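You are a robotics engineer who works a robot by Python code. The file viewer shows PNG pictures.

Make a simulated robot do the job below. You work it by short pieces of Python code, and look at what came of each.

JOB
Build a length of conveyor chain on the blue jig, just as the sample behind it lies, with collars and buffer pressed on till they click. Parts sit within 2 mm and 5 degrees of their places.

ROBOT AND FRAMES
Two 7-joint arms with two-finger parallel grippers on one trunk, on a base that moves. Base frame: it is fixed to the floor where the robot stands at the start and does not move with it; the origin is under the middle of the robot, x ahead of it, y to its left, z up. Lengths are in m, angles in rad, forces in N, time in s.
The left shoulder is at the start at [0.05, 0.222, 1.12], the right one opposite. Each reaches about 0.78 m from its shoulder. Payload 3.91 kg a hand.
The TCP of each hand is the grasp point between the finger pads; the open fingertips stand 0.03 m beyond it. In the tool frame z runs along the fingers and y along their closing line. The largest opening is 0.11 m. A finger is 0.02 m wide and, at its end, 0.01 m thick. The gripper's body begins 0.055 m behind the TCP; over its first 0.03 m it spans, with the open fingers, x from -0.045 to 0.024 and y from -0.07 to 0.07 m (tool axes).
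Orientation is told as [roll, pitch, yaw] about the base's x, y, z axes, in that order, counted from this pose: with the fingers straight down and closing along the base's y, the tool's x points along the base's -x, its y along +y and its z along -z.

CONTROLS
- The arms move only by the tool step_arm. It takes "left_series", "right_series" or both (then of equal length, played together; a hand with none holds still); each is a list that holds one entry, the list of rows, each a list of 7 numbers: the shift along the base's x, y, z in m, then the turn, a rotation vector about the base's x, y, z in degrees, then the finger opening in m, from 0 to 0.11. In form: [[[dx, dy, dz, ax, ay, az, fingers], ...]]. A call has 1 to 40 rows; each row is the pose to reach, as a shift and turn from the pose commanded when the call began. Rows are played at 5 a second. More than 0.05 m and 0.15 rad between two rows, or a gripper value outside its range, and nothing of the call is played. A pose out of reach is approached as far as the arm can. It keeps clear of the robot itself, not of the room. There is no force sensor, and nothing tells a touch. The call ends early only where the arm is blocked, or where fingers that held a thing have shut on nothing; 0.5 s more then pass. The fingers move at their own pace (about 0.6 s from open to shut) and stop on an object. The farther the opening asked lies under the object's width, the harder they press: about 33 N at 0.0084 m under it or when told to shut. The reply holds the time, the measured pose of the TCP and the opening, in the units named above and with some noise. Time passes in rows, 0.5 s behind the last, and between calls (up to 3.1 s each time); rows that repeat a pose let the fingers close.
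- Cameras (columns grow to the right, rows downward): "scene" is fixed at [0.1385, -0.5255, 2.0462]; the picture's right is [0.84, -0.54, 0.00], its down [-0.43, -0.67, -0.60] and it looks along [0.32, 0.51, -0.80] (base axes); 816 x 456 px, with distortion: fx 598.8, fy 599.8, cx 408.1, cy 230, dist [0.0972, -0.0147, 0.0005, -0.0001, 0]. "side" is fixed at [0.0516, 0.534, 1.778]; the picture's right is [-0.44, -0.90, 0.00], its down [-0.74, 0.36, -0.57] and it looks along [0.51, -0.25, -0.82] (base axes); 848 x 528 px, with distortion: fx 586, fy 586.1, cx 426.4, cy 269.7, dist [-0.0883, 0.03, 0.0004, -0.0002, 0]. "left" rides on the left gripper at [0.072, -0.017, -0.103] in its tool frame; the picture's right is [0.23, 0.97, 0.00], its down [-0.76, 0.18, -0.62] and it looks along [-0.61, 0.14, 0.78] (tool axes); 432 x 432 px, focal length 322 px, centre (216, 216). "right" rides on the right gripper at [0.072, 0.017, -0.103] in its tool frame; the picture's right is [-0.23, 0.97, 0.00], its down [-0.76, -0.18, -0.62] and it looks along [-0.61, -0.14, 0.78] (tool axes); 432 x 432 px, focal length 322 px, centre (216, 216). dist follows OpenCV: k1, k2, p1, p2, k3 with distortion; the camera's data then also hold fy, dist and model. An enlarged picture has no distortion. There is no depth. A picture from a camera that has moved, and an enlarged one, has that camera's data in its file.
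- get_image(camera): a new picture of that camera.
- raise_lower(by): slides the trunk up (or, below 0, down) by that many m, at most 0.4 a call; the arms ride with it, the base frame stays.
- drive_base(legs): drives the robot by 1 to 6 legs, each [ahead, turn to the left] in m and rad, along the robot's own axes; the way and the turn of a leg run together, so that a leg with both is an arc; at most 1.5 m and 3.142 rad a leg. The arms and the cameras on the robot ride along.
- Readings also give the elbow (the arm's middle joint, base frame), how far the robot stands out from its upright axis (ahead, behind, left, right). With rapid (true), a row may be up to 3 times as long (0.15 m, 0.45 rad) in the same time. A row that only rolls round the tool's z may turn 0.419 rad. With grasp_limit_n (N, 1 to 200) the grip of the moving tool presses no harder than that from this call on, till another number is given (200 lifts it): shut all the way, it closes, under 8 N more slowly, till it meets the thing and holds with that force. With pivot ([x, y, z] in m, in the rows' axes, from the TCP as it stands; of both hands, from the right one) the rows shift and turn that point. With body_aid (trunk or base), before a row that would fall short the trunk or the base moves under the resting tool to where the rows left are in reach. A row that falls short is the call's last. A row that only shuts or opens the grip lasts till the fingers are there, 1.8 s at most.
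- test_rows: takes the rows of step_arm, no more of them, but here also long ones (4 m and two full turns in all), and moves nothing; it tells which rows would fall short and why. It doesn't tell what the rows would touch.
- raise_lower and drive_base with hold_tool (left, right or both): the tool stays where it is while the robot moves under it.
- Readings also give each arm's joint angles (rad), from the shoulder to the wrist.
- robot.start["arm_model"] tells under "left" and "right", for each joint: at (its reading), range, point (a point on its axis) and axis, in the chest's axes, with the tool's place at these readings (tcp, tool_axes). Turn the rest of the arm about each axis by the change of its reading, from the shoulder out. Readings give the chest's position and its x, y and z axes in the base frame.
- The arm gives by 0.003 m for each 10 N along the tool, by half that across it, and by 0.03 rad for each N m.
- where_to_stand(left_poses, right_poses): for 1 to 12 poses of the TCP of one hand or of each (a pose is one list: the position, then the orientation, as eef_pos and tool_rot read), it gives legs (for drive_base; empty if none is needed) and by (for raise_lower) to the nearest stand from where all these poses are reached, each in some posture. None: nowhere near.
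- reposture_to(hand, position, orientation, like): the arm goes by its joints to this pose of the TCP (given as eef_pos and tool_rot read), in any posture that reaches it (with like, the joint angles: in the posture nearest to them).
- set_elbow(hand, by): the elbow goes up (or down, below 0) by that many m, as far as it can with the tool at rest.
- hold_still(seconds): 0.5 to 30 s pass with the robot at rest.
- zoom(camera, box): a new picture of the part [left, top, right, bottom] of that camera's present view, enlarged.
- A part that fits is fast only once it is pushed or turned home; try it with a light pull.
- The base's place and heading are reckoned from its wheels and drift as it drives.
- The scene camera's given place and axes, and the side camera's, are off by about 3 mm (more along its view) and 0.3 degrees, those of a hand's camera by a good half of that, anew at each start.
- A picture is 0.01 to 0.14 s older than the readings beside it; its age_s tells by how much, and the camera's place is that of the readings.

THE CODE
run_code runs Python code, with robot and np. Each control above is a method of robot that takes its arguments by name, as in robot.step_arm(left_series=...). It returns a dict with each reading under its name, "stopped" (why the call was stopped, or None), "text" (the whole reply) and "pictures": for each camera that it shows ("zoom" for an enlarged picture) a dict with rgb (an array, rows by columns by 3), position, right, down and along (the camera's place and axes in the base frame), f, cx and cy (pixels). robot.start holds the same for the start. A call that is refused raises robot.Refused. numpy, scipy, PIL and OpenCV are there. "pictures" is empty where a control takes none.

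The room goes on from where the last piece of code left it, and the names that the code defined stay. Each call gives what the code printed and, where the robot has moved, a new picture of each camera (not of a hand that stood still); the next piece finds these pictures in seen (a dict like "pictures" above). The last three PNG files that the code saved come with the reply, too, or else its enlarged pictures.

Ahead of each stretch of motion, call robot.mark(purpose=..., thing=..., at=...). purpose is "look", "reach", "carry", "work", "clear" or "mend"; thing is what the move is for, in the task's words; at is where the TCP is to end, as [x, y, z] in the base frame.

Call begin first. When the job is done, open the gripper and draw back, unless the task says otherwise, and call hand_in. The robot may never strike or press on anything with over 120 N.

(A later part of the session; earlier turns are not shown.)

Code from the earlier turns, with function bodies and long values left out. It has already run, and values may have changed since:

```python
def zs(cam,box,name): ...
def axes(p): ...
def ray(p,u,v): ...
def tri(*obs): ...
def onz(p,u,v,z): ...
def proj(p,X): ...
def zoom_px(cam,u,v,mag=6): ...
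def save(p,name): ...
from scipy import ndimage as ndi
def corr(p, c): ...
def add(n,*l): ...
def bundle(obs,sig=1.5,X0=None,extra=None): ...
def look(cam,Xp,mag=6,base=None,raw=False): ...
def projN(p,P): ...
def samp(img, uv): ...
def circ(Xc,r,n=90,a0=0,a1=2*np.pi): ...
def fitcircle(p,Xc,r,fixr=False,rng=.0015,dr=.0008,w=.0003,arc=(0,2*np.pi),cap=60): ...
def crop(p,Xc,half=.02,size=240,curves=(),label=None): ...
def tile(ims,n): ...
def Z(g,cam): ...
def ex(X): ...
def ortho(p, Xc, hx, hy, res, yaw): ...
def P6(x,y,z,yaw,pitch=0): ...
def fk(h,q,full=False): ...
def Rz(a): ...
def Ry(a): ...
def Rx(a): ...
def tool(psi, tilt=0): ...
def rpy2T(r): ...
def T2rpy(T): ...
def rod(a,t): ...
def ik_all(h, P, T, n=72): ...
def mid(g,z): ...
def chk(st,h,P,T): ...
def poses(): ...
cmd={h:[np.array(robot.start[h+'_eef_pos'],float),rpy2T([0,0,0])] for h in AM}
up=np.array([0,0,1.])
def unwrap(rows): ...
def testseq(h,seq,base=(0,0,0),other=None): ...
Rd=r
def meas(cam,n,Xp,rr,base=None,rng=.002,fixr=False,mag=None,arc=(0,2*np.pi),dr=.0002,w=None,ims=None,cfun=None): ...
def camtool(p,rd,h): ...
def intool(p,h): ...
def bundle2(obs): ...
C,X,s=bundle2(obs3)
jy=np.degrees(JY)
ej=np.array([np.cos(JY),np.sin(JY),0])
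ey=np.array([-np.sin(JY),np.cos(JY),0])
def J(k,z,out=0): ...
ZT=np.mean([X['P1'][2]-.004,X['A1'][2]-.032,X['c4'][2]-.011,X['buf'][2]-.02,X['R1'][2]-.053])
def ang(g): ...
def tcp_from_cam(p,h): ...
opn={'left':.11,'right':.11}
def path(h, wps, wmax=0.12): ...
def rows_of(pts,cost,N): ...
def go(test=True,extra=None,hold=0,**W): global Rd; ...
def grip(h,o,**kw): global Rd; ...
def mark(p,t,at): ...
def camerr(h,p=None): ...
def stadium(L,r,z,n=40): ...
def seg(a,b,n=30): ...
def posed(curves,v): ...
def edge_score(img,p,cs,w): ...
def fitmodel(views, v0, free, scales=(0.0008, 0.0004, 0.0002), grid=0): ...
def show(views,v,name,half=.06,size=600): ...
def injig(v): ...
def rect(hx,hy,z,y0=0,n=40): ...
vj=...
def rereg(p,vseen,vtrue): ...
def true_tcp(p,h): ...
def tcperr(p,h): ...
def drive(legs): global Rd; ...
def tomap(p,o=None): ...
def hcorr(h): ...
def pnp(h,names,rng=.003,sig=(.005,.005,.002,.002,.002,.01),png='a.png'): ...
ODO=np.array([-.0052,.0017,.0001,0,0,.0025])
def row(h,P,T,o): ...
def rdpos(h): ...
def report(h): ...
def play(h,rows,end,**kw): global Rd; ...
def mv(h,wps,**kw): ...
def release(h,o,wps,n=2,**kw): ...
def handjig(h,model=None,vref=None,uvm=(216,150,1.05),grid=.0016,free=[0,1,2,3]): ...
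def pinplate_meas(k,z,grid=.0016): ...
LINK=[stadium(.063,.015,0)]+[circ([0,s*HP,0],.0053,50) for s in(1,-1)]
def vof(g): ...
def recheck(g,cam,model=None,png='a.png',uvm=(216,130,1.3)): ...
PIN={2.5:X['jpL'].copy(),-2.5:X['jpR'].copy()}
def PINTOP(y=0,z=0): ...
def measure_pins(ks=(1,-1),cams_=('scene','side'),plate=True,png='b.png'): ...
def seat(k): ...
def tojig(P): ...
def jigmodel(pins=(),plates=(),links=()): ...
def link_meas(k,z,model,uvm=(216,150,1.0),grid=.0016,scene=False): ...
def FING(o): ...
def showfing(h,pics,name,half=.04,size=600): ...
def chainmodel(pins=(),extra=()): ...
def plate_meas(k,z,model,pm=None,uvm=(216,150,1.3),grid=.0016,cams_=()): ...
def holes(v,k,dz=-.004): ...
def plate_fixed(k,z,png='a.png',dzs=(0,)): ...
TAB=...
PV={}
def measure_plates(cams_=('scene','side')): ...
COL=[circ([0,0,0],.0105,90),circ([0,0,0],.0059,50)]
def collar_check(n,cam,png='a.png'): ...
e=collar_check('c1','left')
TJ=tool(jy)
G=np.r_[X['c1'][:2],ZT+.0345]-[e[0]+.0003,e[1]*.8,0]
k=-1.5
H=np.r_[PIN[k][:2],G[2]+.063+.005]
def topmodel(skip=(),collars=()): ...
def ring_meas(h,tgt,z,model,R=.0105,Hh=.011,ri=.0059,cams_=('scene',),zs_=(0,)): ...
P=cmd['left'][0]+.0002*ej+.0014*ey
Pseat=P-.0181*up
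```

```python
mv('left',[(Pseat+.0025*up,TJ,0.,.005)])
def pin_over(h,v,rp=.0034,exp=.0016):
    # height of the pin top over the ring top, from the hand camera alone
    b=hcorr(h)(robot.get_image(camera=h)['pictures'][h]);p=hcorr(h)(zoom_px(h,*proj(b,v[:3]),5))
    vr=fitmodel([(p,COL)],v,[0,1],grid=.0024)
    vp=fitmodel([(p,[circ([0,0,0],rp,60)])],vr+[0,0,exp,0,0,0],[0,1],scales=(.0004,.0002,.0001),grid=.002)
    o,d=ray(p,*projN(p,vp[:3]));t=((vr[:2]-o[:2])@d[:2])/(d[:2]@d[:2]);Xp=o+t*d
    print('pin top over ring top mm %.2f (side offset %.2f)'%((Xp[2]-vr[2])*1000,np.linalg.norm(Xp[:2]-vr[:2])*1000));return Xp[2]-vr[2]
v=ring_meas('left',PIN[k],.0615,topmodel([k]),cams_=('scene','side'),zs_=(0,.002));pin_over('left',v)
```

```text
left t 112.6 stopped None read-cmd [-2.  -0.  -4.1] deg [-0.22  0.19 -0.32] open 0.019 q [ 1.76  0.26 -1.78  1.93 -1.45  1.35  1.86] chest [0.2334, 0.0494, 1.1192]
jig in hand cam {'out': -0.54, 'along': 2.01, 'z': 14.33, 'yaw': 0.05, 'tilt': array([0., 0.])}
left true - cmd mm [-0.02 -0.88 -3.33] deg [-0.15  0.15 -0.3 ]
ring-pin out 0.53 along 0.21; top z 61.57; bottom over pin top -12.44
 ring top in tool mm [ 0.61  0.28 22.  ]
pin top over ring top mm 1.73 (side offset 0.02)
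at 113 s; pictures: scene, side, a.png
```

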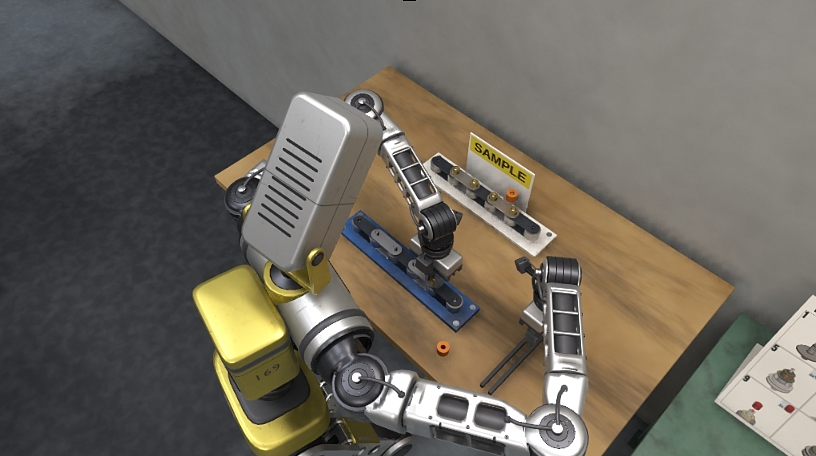

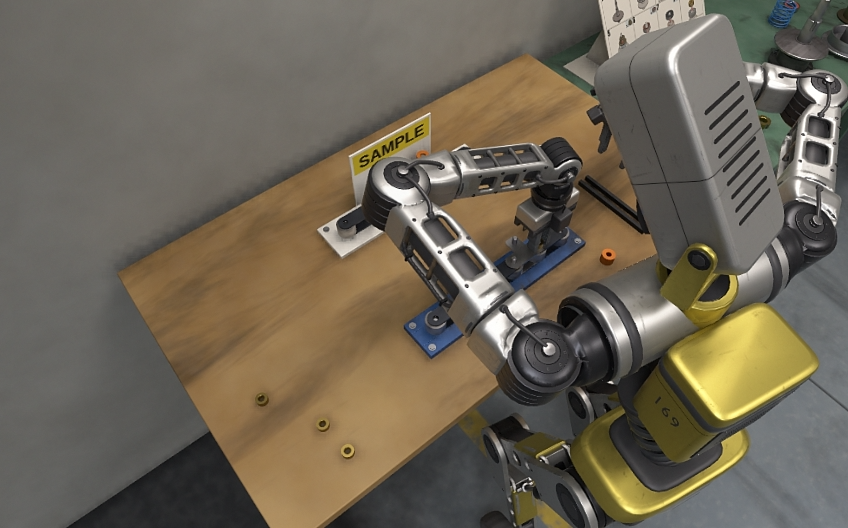

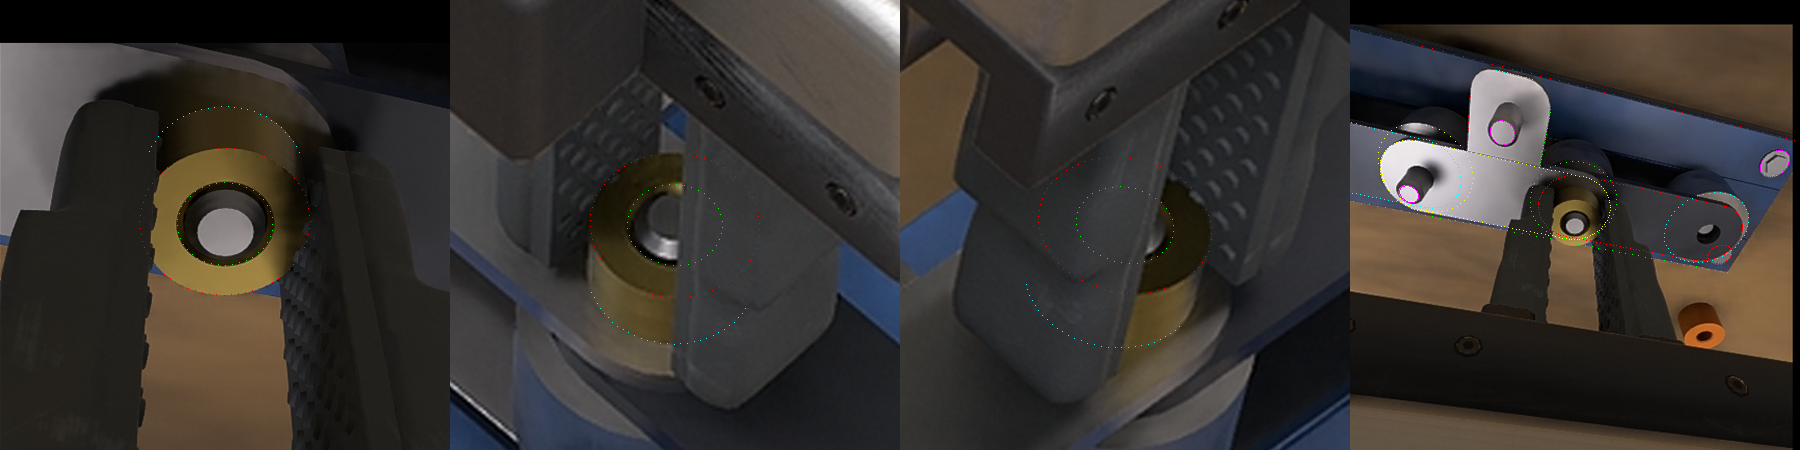

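```python
for n in('c2','c3','c4'): assert np.linalg.norm(collar_check(n,'side','b.png'))<.0005
seq=[(Pseat+.06*up,TJ)]
for n,kk in(('c2',-.5),('c3',.5),('c4',1.5)): seq+=[(X[n]+.07*up,TJ),(X[n]+.023*up,TJ),(PIN[kk]+.07*up,TJ),(PIN[kk]+.015*up,TJ)]
t=testseq('left',seq,(-.15,0,0));print(t);assert 'every row' in t
mark('clear','first collar',Pseat+.045*up)
rows=[row('left',Pseat-.0005*up,TJ,0.),row('left',Pseat-.0005*up,TJ,.032)]+[row('left',Pseat+z*up,TJ,.034) for z in(.006,.022,.038,.045)]
play('left',rows,(Pseat+.045*up,TJ,.034))
Hc=np.r_[X['c2'][:2],ZT+.085]
mark('reach','second collar',Hc)
mv('left',[(J(.5,.995,.07),TJ,.036,.04,.06),(Hc+[.15,0,0],TJ,.038,.045)])
drive([[-.15,0]])
```

```text
c2 side off by [-0.04  0.03  0.  ]
c3 side off by [-0.05 -0.02  0.  ]
c4 side off by [ 0.05 -0.02  0.  ]
every row is in reach
left t 114.4 stopped None read-cmd [-2.4  1.9 -0.8] deg [ 0.15 -0.14 -0.21] open 0.035 q [ 1.83  0.27 -1.7   1.93 -1.36  1.44  1.84] chest [0.233, 0.0496, 1.1195]
left t 117.8 stopped None read-cmd [-1.7  1.  -1. ] deg [-0.14  0.09 -0.43] open 0.0379 q [ 1.75  1.26 -1.86  1.1  -1.47  1.49  0.05] chest [0.2331, 0.0497, 1.1196]
time_s: 119.4
left_eef_pos: [0.5219, 0.6137, 0.9235]
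left_tool_rot: [0.0, 0.0, -2.926]
left_opening: 0.0379
left_joint angles: [1.749, 1.262, -1.855, 1.107, -1.471, 1.492, 0.054]
left_elbow: [0.24, 0.5476, 1.1346]
right_eef_pos: [0.5132, -0.1919, 0.9648]
right_tool_rot: [0.004, -0.002, -1.348]
right_opening: 0.0467
right_joint angles: [1.775, 0.937, -1.716, 1.847, -1.454, 1.557, -0.901]
right_elbow: [0.318, -0.4018, 1.1559]
trunk travel left (down, up): [-0.362, 0.121]
robot x, y, heading: [0.0781, 0.0464, -0.008]
stands out: [0.533, 0.293, 0.627, 0.516]
chest position: [0.0804, 0.0495, 1.1202]
chest axes: [[1.0, -0.0057, 0.0004], [0.0057, 1.0, 0.0], [-0.0004, 0.0, 1.0]]
left [ 5.7266 -0.8343  0.3727]
right [ 5.9959 -1.5293 -0.2   ]
at 119 s; pictures: scene, right, left, side, b.png
```

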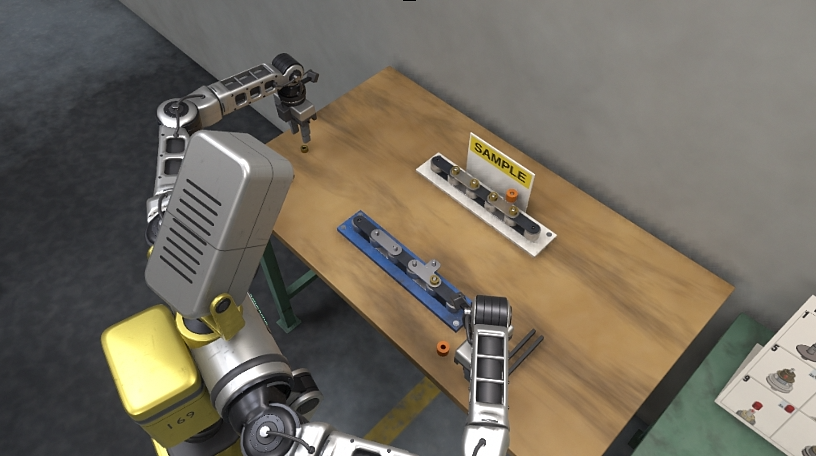

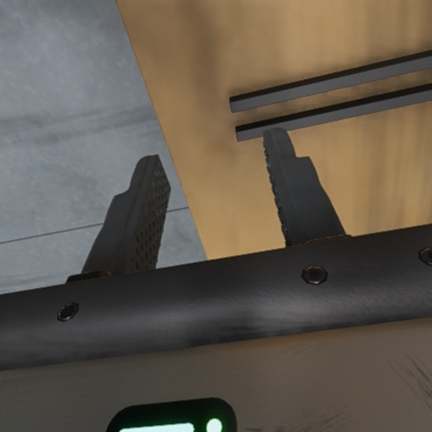

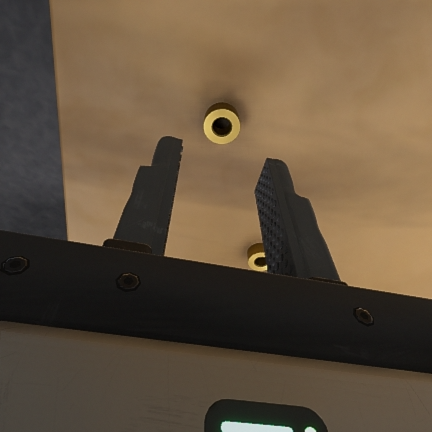

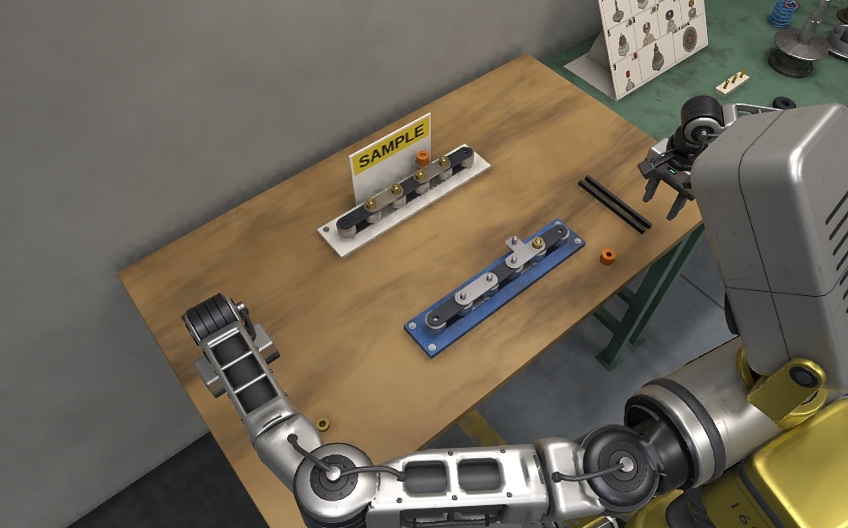

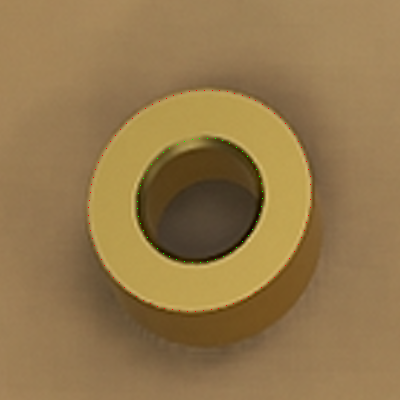

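```python
def measure_collars(ks,png='b.png',cams_=('scene','side')):
    ims=[]
    for k in ks:
        c0=np.r_[PIN[k][:2],ZT+.0614] if not isinstance(k,str) else X[k]
        views=[(look(c,c0),COL) for c in cams_]
        v=fitmodel(views,np.r_[c0,0,0,0],[0,1,2],grid=.0008);print('collar',k,injig(v[:3]))
        ims+=[crop(p,c0-.004*up,.022,300,[],str(k)) for p,cs in views]
    save(tile(ims,4),png)
measure_pins(plate=False,png='c.png');measure_plates();measure_collars([-1.5,'s4'])
e=collar_check('c2','left')
```

```text
pin plate 1 {'out': 0.11, 'along': 62.5, 'z': 13.99, 'yaw': -0.55, 'tilt': array([0., 0.])}
pin plate -1 {'out': 0.55, 'along': -62.7, 'z': 13.99, 'yaw': 0.22, 'tilt': array([0., 0.])}
top plate 1 {'out': -0.17, 'along': 62.21, 'z': 49.98, 'yaw': -0.46, 'tilt': array([0., 0.])}
top plate -1 {'out': 0.81, 'along': -62.89, 'z': 49.99, 'yaw': 0.1, 'tilt': array([0., 0.])}
collar -1.5 {'out': 0.64, 'along': -94.22, 'z': 61.39}
collar s4 {'out': 280.05, 'along': -94.55, 'z': 61.41}
c2 left off by [-2.66 -0.59  0.  ]
left true - cmd mm [1.   1.23 0.01] deg [ 0.   -0.06 -0.39]
at 119 s; pictures: c.png, b.png, a.png
```

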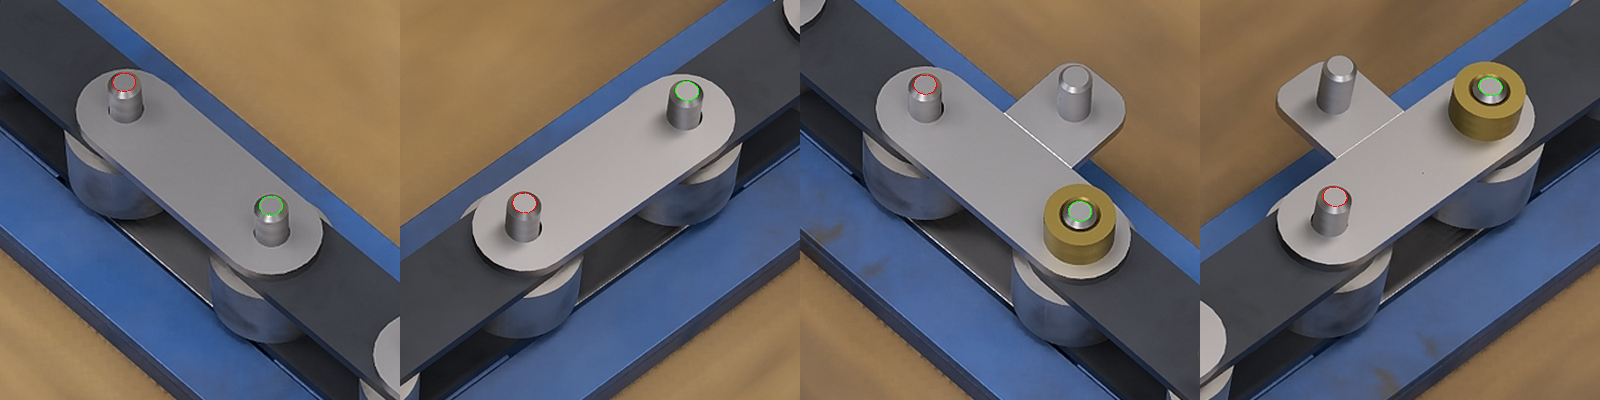

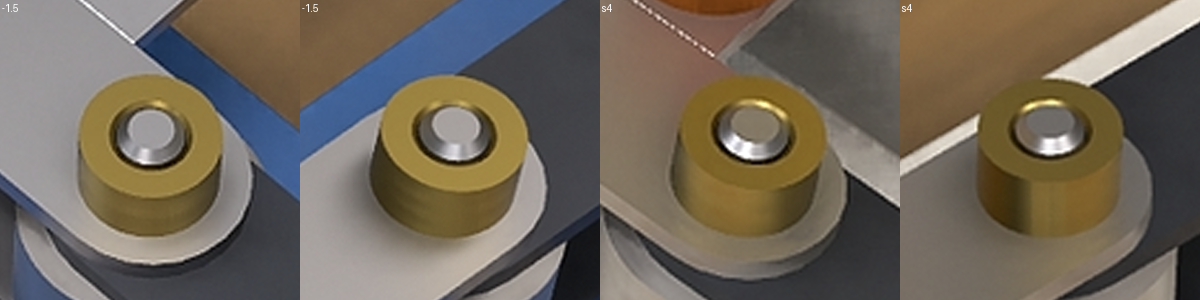

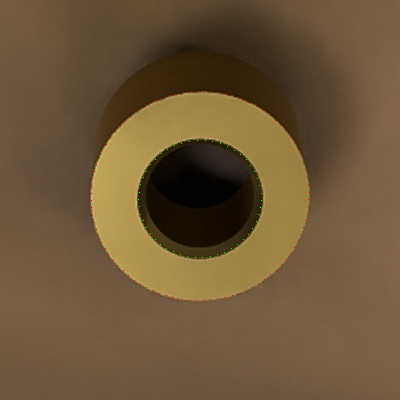

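```python
ODO[:2]+=[.0024,0]
for h in cmd: cmd[h][0]=cmd[h][0]+[.0015,.0003,0]
e=e-[.0015,.0003,0]
def collar_fetch(n,k,name,e,done):
    G=np.r_[X[n][:2],ZT+.0345]-[e[0]+.0002,e[1]*.9,0]
    mark('reach',name,G)
    mv('left',[(G+.02*up,TJ,opn['left'],.016,.01),(G,TJ,opn['left'],.01)])
    grip('left',0.)
    assert abs(Rd['left_opening']-.02)<.003
    H=np.r_[PIN[k][:2],G[2]+.063+.005]
    mark('carry',name,H-.018*up)
    mv('left',[(G+.09*up,TJ,0.,.025,.045),(H+.022*up,TJ,0.,.045,.02),(H,TJ,0.,.01)])
    return ring_meas('left',PIN[k],.079,topmodel([k],done),cams_=('scene',))
k=-.5;done=[-1.5]
v=collar_fetch('c2',k,'second collar',e,done)
```

```text
left t 121.0 stopped None read-cmd [ 0.9  0.5 -0.6] deg [ 0.    0.   -0.32] open 0.0379 q [ 1.62  1.23 -1.87  1.07 -1.43  1.36  0.04] chest [0.0801, 0.0495, 1.1202]
left grip 0.0 -> 0.0196 None t 121.6
left t 125.5 stopped None read-cmd [1.3 1.9 0.5] deg [ 0.    0.   -0.32] open 0.0196 q [ 1.73  0.36 -1.76  1.5  -1.41  1.45  1.34] chest [0.08, 0.0498, 1.1203]
jig in hand cam {'out': -0.29, 'along': 0.07, 'z': 13.24, 'yaw': -0.05, 'tilt': array([0., 0.])}
left true - cmd mm [ 1.67  0.97 -0.36] deg [-0.04  0.1  -0.32]
ring-pin out 0.99 along 0.28; top z 78.85; bottom over pin top 4.85
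 ring top in tool mm [-0.81  0.29 23.29]
at 125 s; pictures: scene, left, side, a.png
```

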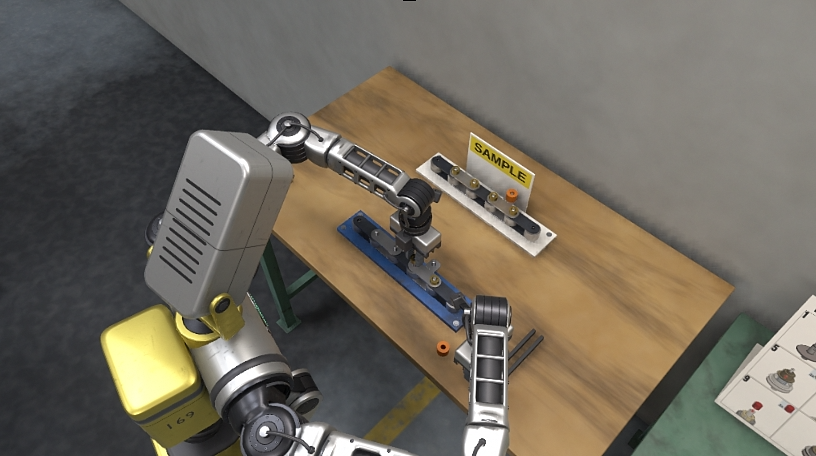

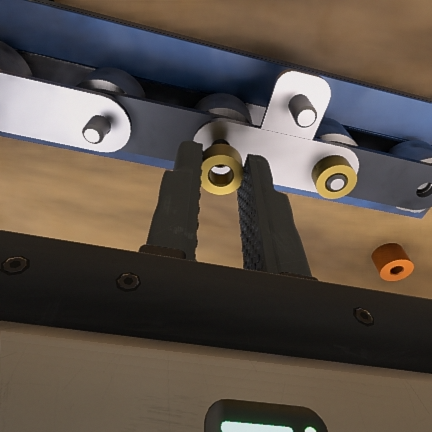

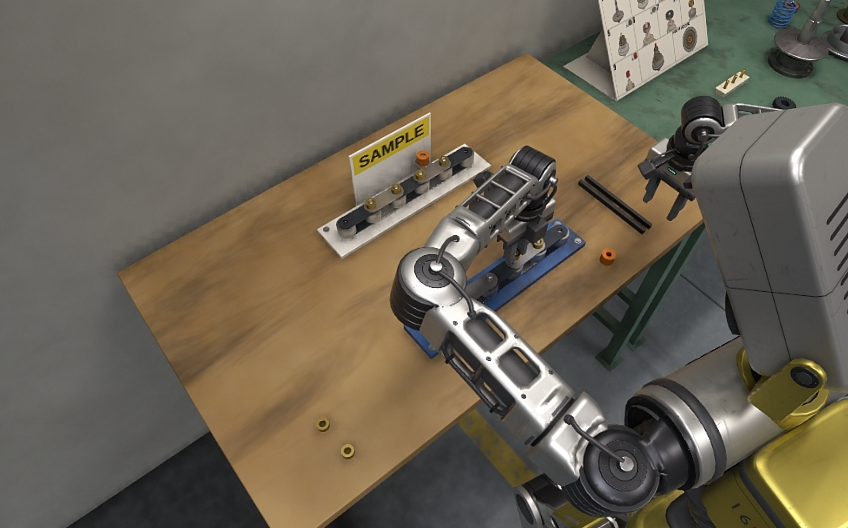

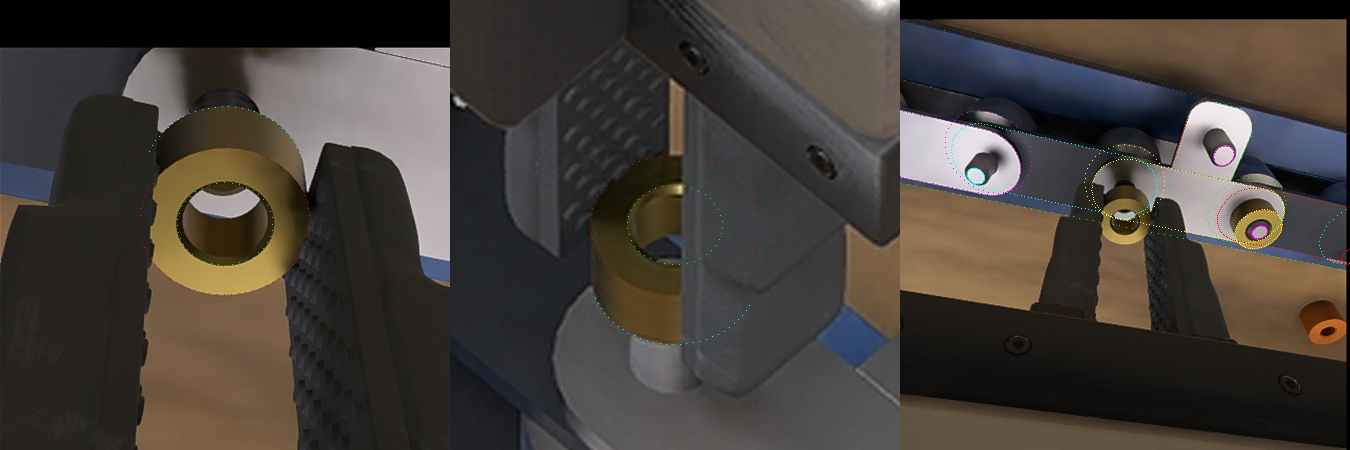

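```python
def collar_press(v,k,name,done,bias=-.0004):
    global Pseat
    d=PIN[k]-v[:3];P=cmd['left'][0]+[d[0],d[1],0]+bias*ej;Pseat=P-(v[2]-ZT-.061)*up
    mv('left',[(P-.003*up,TJ,0.,.003),(Pseat+.001*up,TJ,0.,.005)])
    assert (rdpos('left')-cmd['left'][0])[2]<.004
    mark('work',name,Pseat)
    mv('left',[(Pseat-.008*up,TJ,0.,.004)])
    v=ring_meas('left',PIN[k],.0614,topmodel([k],done),cams_=('scene',));po=pin_over('left',v)
    assert v[2]-ZT<.0619,'not home'
    mv('left',[(Pseat+.002*up,TJ,0.,.005)])
    v=ring_meas('left',PIN[k],.0615,topmodel([k],done),cams_=('scene',),zs_=(0,.002));return v,pin_over('left',v)
v,po=collar_press(v,k,'second collar',done)
```

```text
left t 127.1 stopped None read-cmd [ 1.   1.8 -0.5] deg [-0.04 -0.07 -0.26] open 0.0196 q [ 1.7   0.35 -1.78  1.51 -1.44  1.42  1.35] chest [0.0801, 0.0499, 1.1202]
left t 128.1 stopped None read-cmd [0.  1.9 6.8] deg [ 0.02 -0.35 -0.26] open 0.0196 q [ 1.7   0.35 -1.78  1.5  -1.44  1.42  1.35] chest [0.0791, 0.0511, 1.121]
jig in hand cam {'out': -1.07, 'along': 1.18, 'z': 14.03, 'yaw': -0.09, 'tilt': array([0., 0.])}
left true - cmd mm [1.45 0.89 7.92] deg [ 0.08 -0.34 -0.14]
ring-pin out -0.48 along -0.06; top z 61.16; bottom over pin top -12.83
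 ring top in tool mm [-0.84  0.33 23.41]
pin top over ring top mm 1.70 (side offset 0.01)
left t 129.1 stopped None read-cmd [-0.2  1.6 -3.1] deg [ 0.11 -0.21 -0.32] open 0.0196 q [ 1.7   0.35 -1.78  1.51 -1.44  1.42  1.35] chest [0.0809, 0.0499, 1.1203]
jig in hand cam {'out': -0.05, 'along': -0.38, 'z': 13.06, 'yaw': -0.31, 'tilt': array([0., 0.])}
left true - cmd mm [ 1.4   0.75 -2.01] deg [-0.07 -0.07 -0.  ]
ring-pin out -0.75 along -0.23; top z 61.17; bottom over pin top -12.82
 ring top in tool mm [-0.9   0.33 23.48]
pin top over ring top mm 1.70 (side offset 0.01)
at 129 s; pictures: scene, left, side, a.png
```

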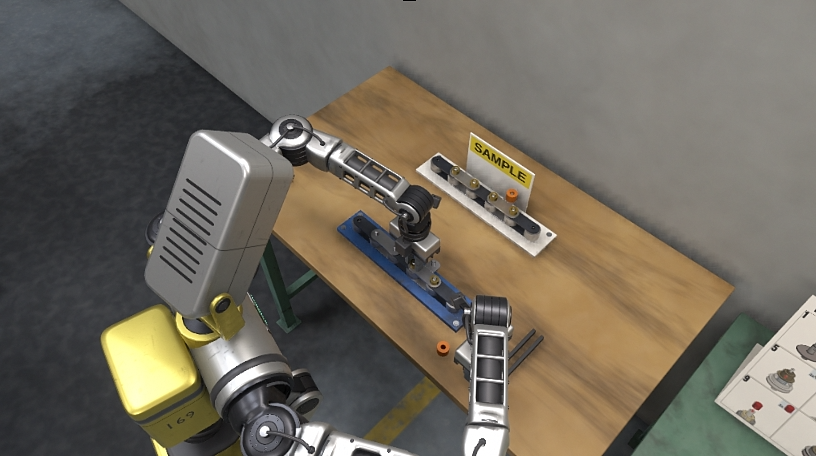

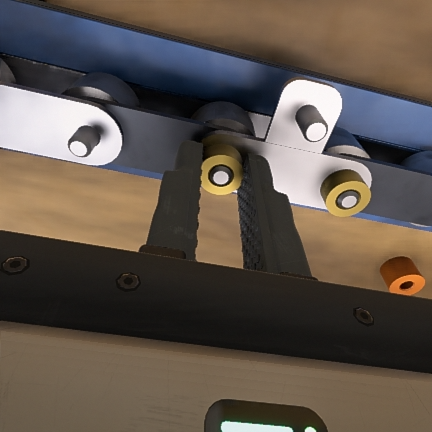

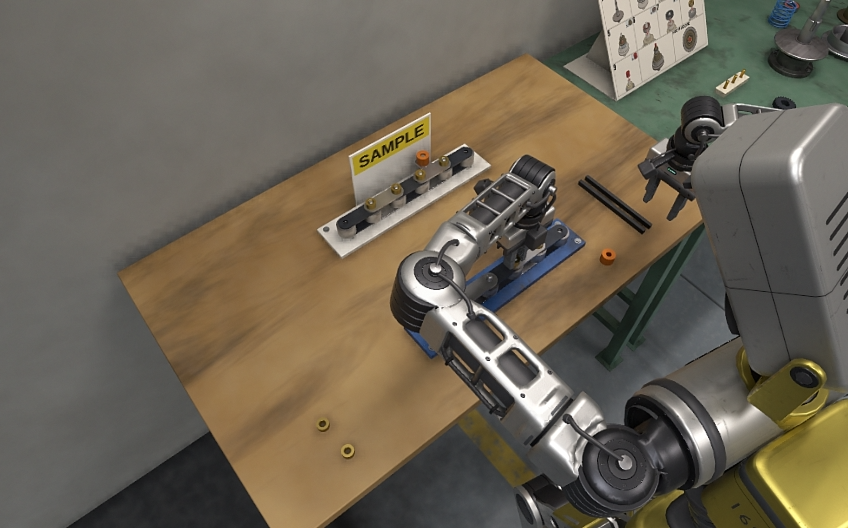

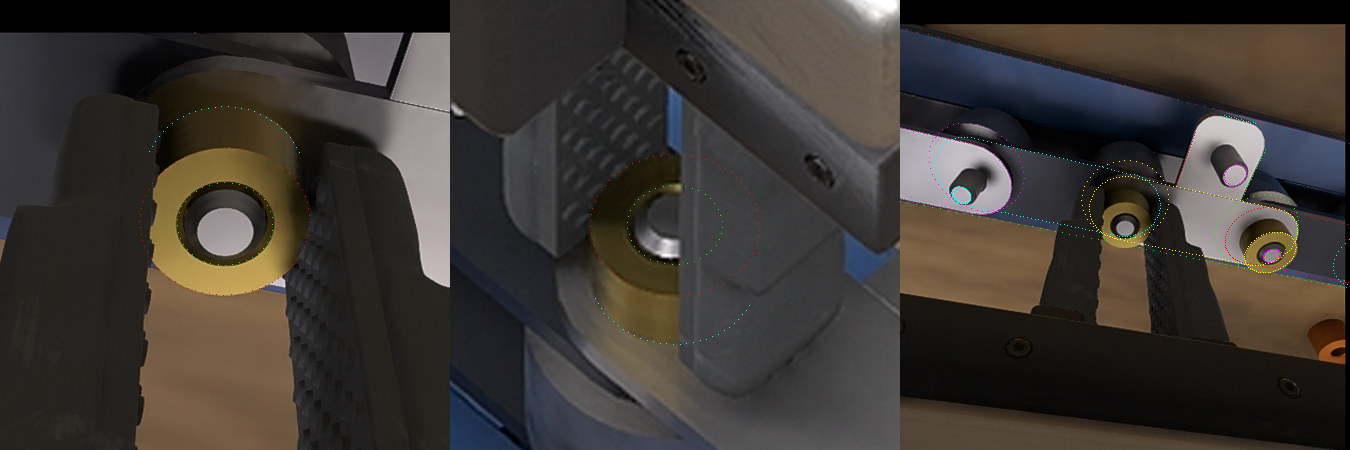

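```python
def collar_leave(name):
    mark('clear',name,Pseat+.045*up)
    rows=[row('left',Pseat,TJ,0.),row('left',Pseat,TJ,.032)]+[row('left',Pseat+z*up,TJ,.036) for z in(.006,.022,.038,.045)]
    play('left',rows,(Pseat+.045*up,TJ,.036))
def collar_hover(n,name):
    Hc=np.r_[X[n][:2],ZT+.07]
    mark('reach',name,Hc-.0355*up)
    mv('left',[(Hc+.055*up,TJ,.036,.045,.05),(Hc,TJ,.036,.02)])
    return collar_check(n,'left','c.png')
assert np.linalg.norm(collar_check('c3','side','b.png'))<.0005
collar_leave('second collar');done=[-1.5,-.5]
cmd['left'][0]=cmd['left'][0]+[.0012,.0008,0]
e=collar_hover('c3','third collar');assert np.linalg.norm(e)<.003
measure_pins(plate=False,png='b.png');measure_plates();measure_collars([-1.5,-.5])
k=.5
v=collar_fetch('c3',k,'third collar',e,done)
```

```text
c3 side off by [-0.05 -0.02  0.  ]
left t 131.5 stopped None read-cmd [ 0.1  0.8 -0.1] deg [-0.01 -0.24 -0.32] open 0.0358 q [ 1.77  0.36 -1.73  1.5  -1.38  1.5   1.34] chest [0.0807, 0.0497, 1.1205]
left t 134.8 stopped None read-cmd [-1.5  1.1 -1.2] deg [ 0.11 -0.21 -0.32] open 0.0358 q [ 1.71  1.59 -1.78  1.76 -1.59  1.5   0.4 ] chest [0.0806, 0.0497, 1.1199]
c3 left off by [-0.03  1.35  0.  ]
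left true - cmd mm [-1.24  0.18 -0.93] deg [-0.06 -0.11 -0.24]
pin plate 1 {'out': 0.11, 'along': 62.51, 'z': 14.01, 'yaw': -0.55, 'tilt': array([0., 0.])}
pin plate -1 {'out': -0.21, 'along': -63.07, 'z': 14.05, 'yaw': 0.85, 'tilt': array([0., 0.])}
top plate 1 {'out': -0.18, 'along': 62.22, 'z': 49.96, 'yaw': -0.5, 'tilt': array([0., 0.])}
top plate -1 {'out': -0.03, 'along': -63.06, 'z': 49.94, 'yaw': 0.51, 'tilt': array([0., 0.])}
collar -1.5 {'out': 0.26, 'along': -94.58, 'z': 61.37}
collar -0.5 {'out': -0.69, 'along': -31.54, 'z': 61.32}
left t 136.2 stopped None read-cmd [-1.7  1.2  0.2] deg [ 0.01 -0.29 -0.32] open 0.0358 q [ 1.64  1.57 -1.83  1.74 -1.6   1.38  0.4 ] chest [0.0807, 0.0497, 1.1199]
left grip 0.0 -> 0.0201 None t 136.7
left t 140.2 stopped None read-cmd [-0.   0.5 -0.3] deg [-0.01 -0.24 -0.32] open 0.0201 q [ 1.68  0.56 -1.68  1.67 -1.48  1.51  1.32] chest [0.0807, 0.0481, 1.1186]
jig in hand cam {'out': -0.96, 'along': 1.34, 'z': 13.46, 'yaw': -0.09, 'tilt': array([0., 0.])}
left true - cmd mm [ 0.05 -0.55  0.11] deg [-0.05 -0.17 -0.17]
ring-pin out -0.44 along -0.92; top z 79.63; bottom over pin top 5.62
 ring top in tool mm [-0.43  0.34 22.98]
at 140 s; pictures: scene, left, side, c.png, b.png, a.png
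```

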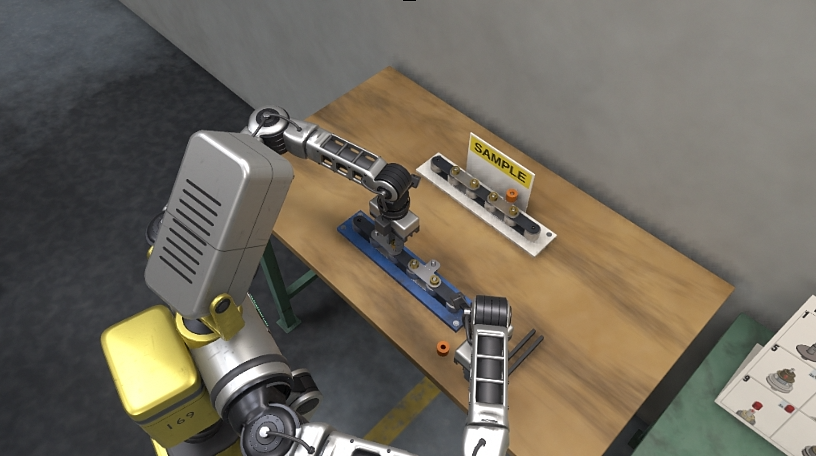

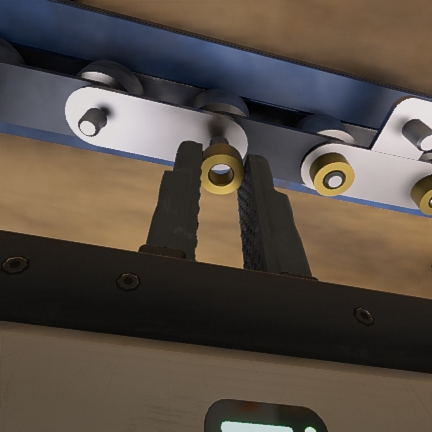

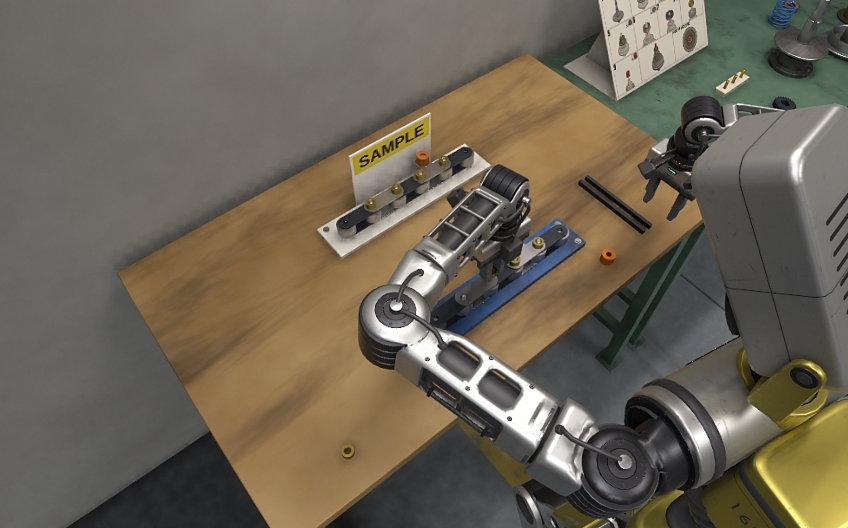

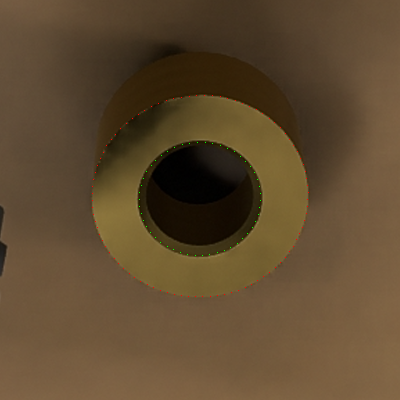

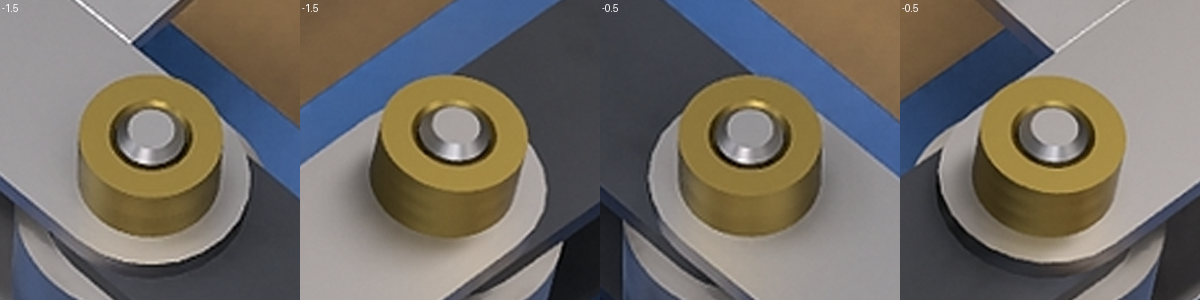

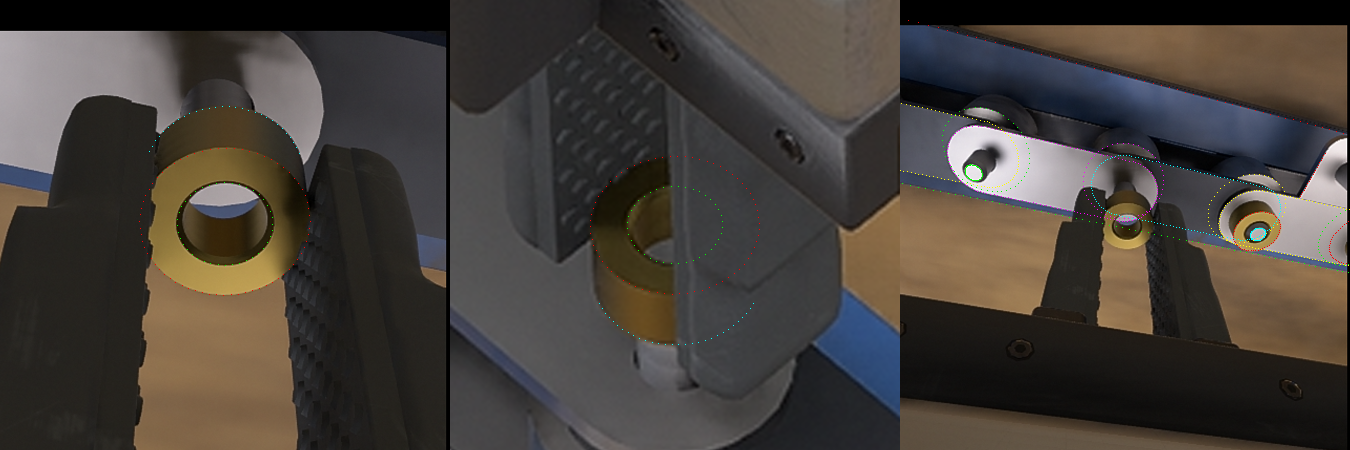

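```python
v,po=collar_press(v,k,'third collar',done,bias=-.0002)
```

```text
left t 141.6 stopped None read-cmd [-0.4 -0.7 -0.4] deg [ 0.01 -0.29 -0.32] open 0.0201 q [ 1.65  0.57 -1.7   1.67 -1.52  1.48  1.32] chest [0.0807, 0.0481, 1.1186]
left t 142.6 stopped None read-cmd [-0.2  0.9  7.9] deg [-0.06 -0.25 -0.32] open 0.0201 q [ 1.65  0.57 -1.7   1.67 -1.52  1.48  1.32] chest [0.0784, 0.0495, 1.1189]
jig in hand cam {'out': -0.24, 'along': 0.77, 'z': 13.31, 'yaw': -0.03, 'tilt': array([0., 0.])}
left true - cmd mm [ 0.17 -0.41  8.35] deg [-0.09 -0.4  -0.19]
ring-pin out 0.09 along 0.08; top z 61.22; bottom over pin top -12.78
 ring top in tool mm [-0.37  0.32 23.  ]
pin top over ring top mm 1.70 (side offset 0.01)
left t 143.5 stopped None read-cmd [-0.5  1.  -2.1] deg [-0.06 -0.25 -0.38] open 0.0201 q [ 1.65  0.57 -1.7   1.68 -1.52  1.48  1.32] chest [0.0797, 0.0491, 1.1195]
jig in hand cam {'out': -0.28, 'along': 0.92, 'z': 13.47, 'yaw': 0.03, 'tilt': array([0., 0.])}
left true - cmd mm [-0.14 -0.41 -1.73] deg [-0.09 -0.41 -0.28]
ring-pin out -0.15 along 0.16; top z 61.27; bottom over pin top -12.74
 ring top in tool mm [-0.31  0.32 22.88]
pin top over ring top mm 1.72 (side offset 0.00)
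at 144 s; pictures: scene, left, side, a.png
```

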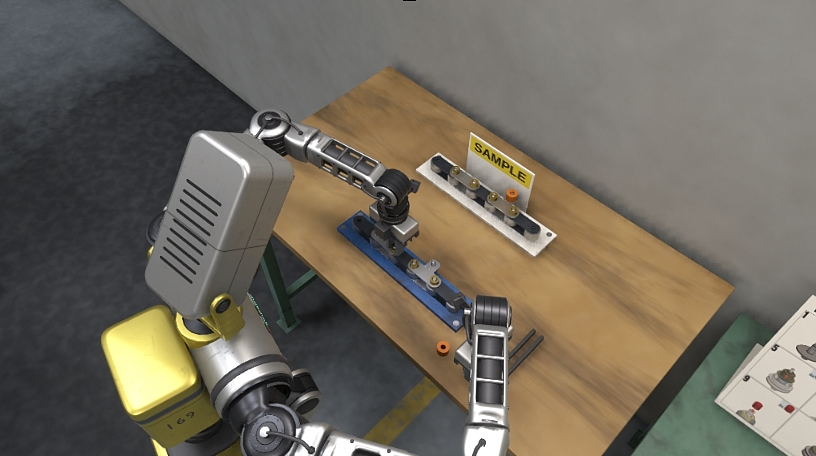

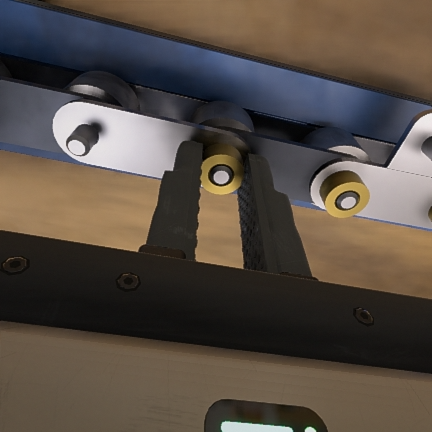

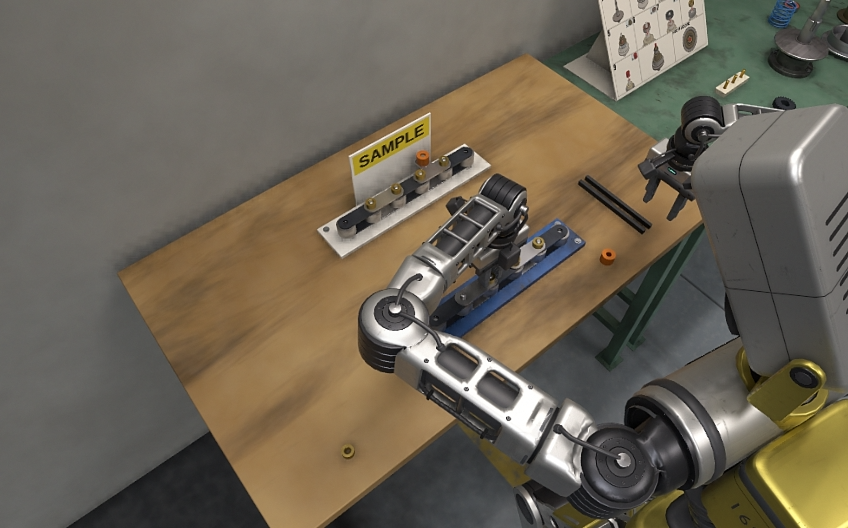

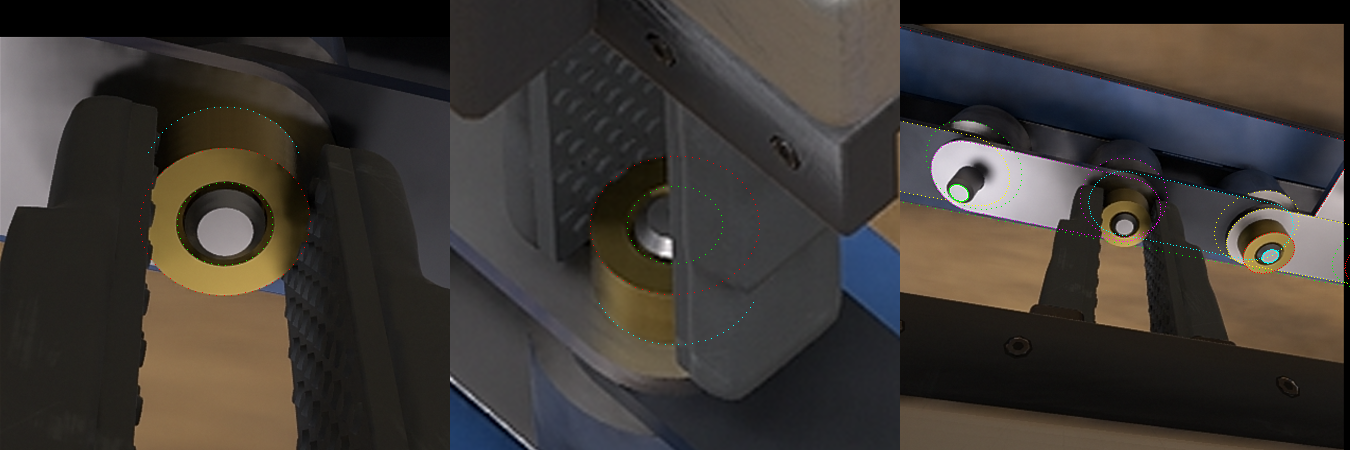

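```python
assert np.linalg.norm(collar_check('c4','side','b.png'))<.0005
t=testseq('left',[(Pseat+.045*up,TJ),(X['c4']+.11*up,TJ),(X['c4']+.023*up,TJ),(X['c4']+.11*up,TJ),(PIN[1.5]+.06*up,TJ),(PIN[1.5]+.012*up,TJ)]);print(t);assert 'every row' in t
collar_leave('third collar');done=[-1.5,-.5,.5]
e=collar_hover('c4','fourth collar');assert np.linalg.norm(e)<.003
measure_pins(plate=False,png='b.png');measure_plates();measure_collars([.5])
k=1.5
v=collar_fetch('c4',k,'fourth collar',e,done)
```

```text
c4 side off by [ 0.05 -0.02  0.  ]
every row is in reach
left t 145.4 stopped None read-cmd [-0.9 -0.2 -0. ] deg [ 0.18 -0.02 -0.38] open 0.0357 q [ 1.72  0.56 -1.65  1.66 -1.45  1.57  1.31] chest [0.0795, 0.0492, 1.1197]
left t 148.2 stopped None read-cmd [-1.5 -1.   0.4] deg [ 0.18 -0.02 -0.38] open 0.0357 q [ 1.66  1.78 -1.7   2.03 -1.61  1.54  0.47] chest [0.0804, 0.0502, 1.116]
c4 left off by [0.62 0.48 0.  ]
left true - cmd mm [-2.1  -2.37 -0.03] deg [ 0.2   0.01 -0.39]
Traceback (most recent call last):
  File "code64", line 5, in <module>
    e=collar_hover('c4','fourth collar');assert np.linalg.norm(e)<.003
                                                ^^^^^^^^^^^^^^^^^^^^^^
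AssertionError
at 148 s; pictures: scene, left, side, b.png, c.png
```

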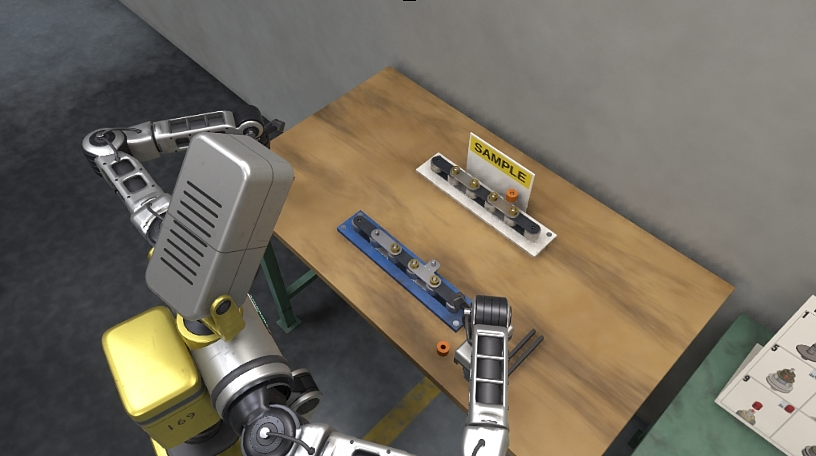

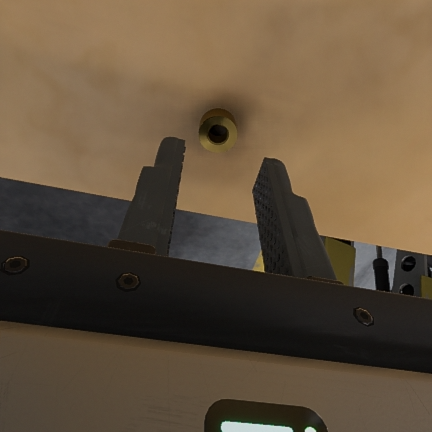

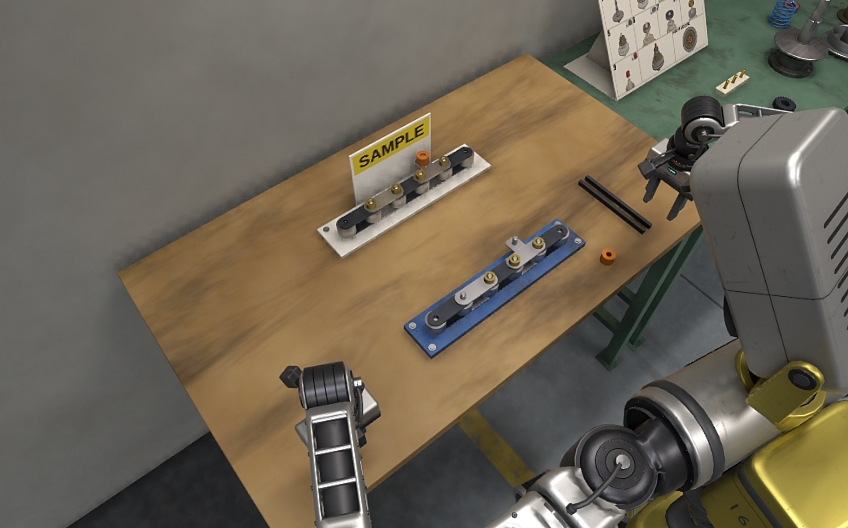

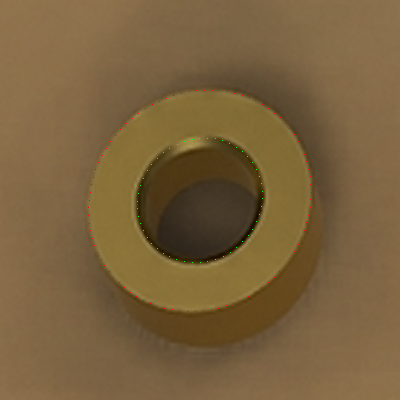

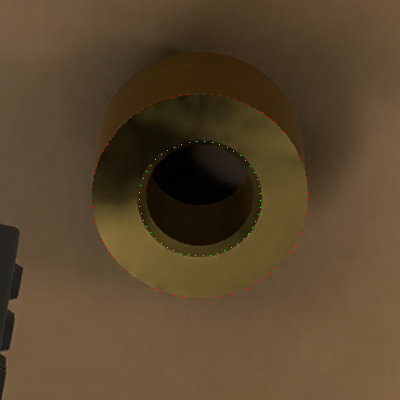

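```python
measure_pins(plate=False,png='b.png');measure_plates();measure_collars([.5])
k=1.5
v=collar_fetch('c4',k,'fourth collar',e*.85,done)
```

```text
pin plate 1 {'out': -0.13, 'along': 62.73, 'z': 14.0, 'yaw': -0.62, 'tilt': array([0., 0.])}
pin plate -1 {'out': -0.21, 'along': -63.07, 'z': 14.05, 'yaw': 0.86, 'tilt': array([0., 0.])}
top plate 1 {'out': -0.17, 'along': 62.37, 'z': 49.98, 'yaw': -0.63, 'tilt': array([0., 0.])}
top plate -1 {'out': -0.05, 'along': -63.04, 'z': 49.96, 'yaw': 0.53, 'tilt': array([0., 0.])}
collar 0.5 {'out': -0.47, 'along': 31.26, 'z': 61.33}
left t 149.5 stopped None read-cmd [-1.1  0.3 -1.8] deg [ 0.16  0.09 -0.38] open 0.0357 q [ 1.59  1.76 -1.77  2.   -1.65  1.4   0.47] chest [0.0804, 0.0502, 1.116]
left grip 0.0 -> 0.0197 None t 150.1
left t 153.0 stopped None read-cmd [-2.1 -1.1 -0.8] deg [ 0.15 -0.14 -0.38] open 0.0197 q [ 1.68  0.76 -1.67  1.78 -1.5   1.53  1.24] chest [0.079, 0.0498, 1.1203]
jig in hand cam {'out': -1.09, 'along': 1.97, 'z': 13.62, 'yaw': -0.05, 'tilt': array([0., 0.])}
left true - cmd mm [0.15 0.17 0.11] deg [ 0.15 -0.02 -0.3 ]
ring-pin out -0.22 along -0.12; top z 80.32; bottom over pin top 6.32
 ring top in tool mm [-0.42  0.31 22.29]
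at 153 s; pictures: scene, left, side, b.png, a.png
```

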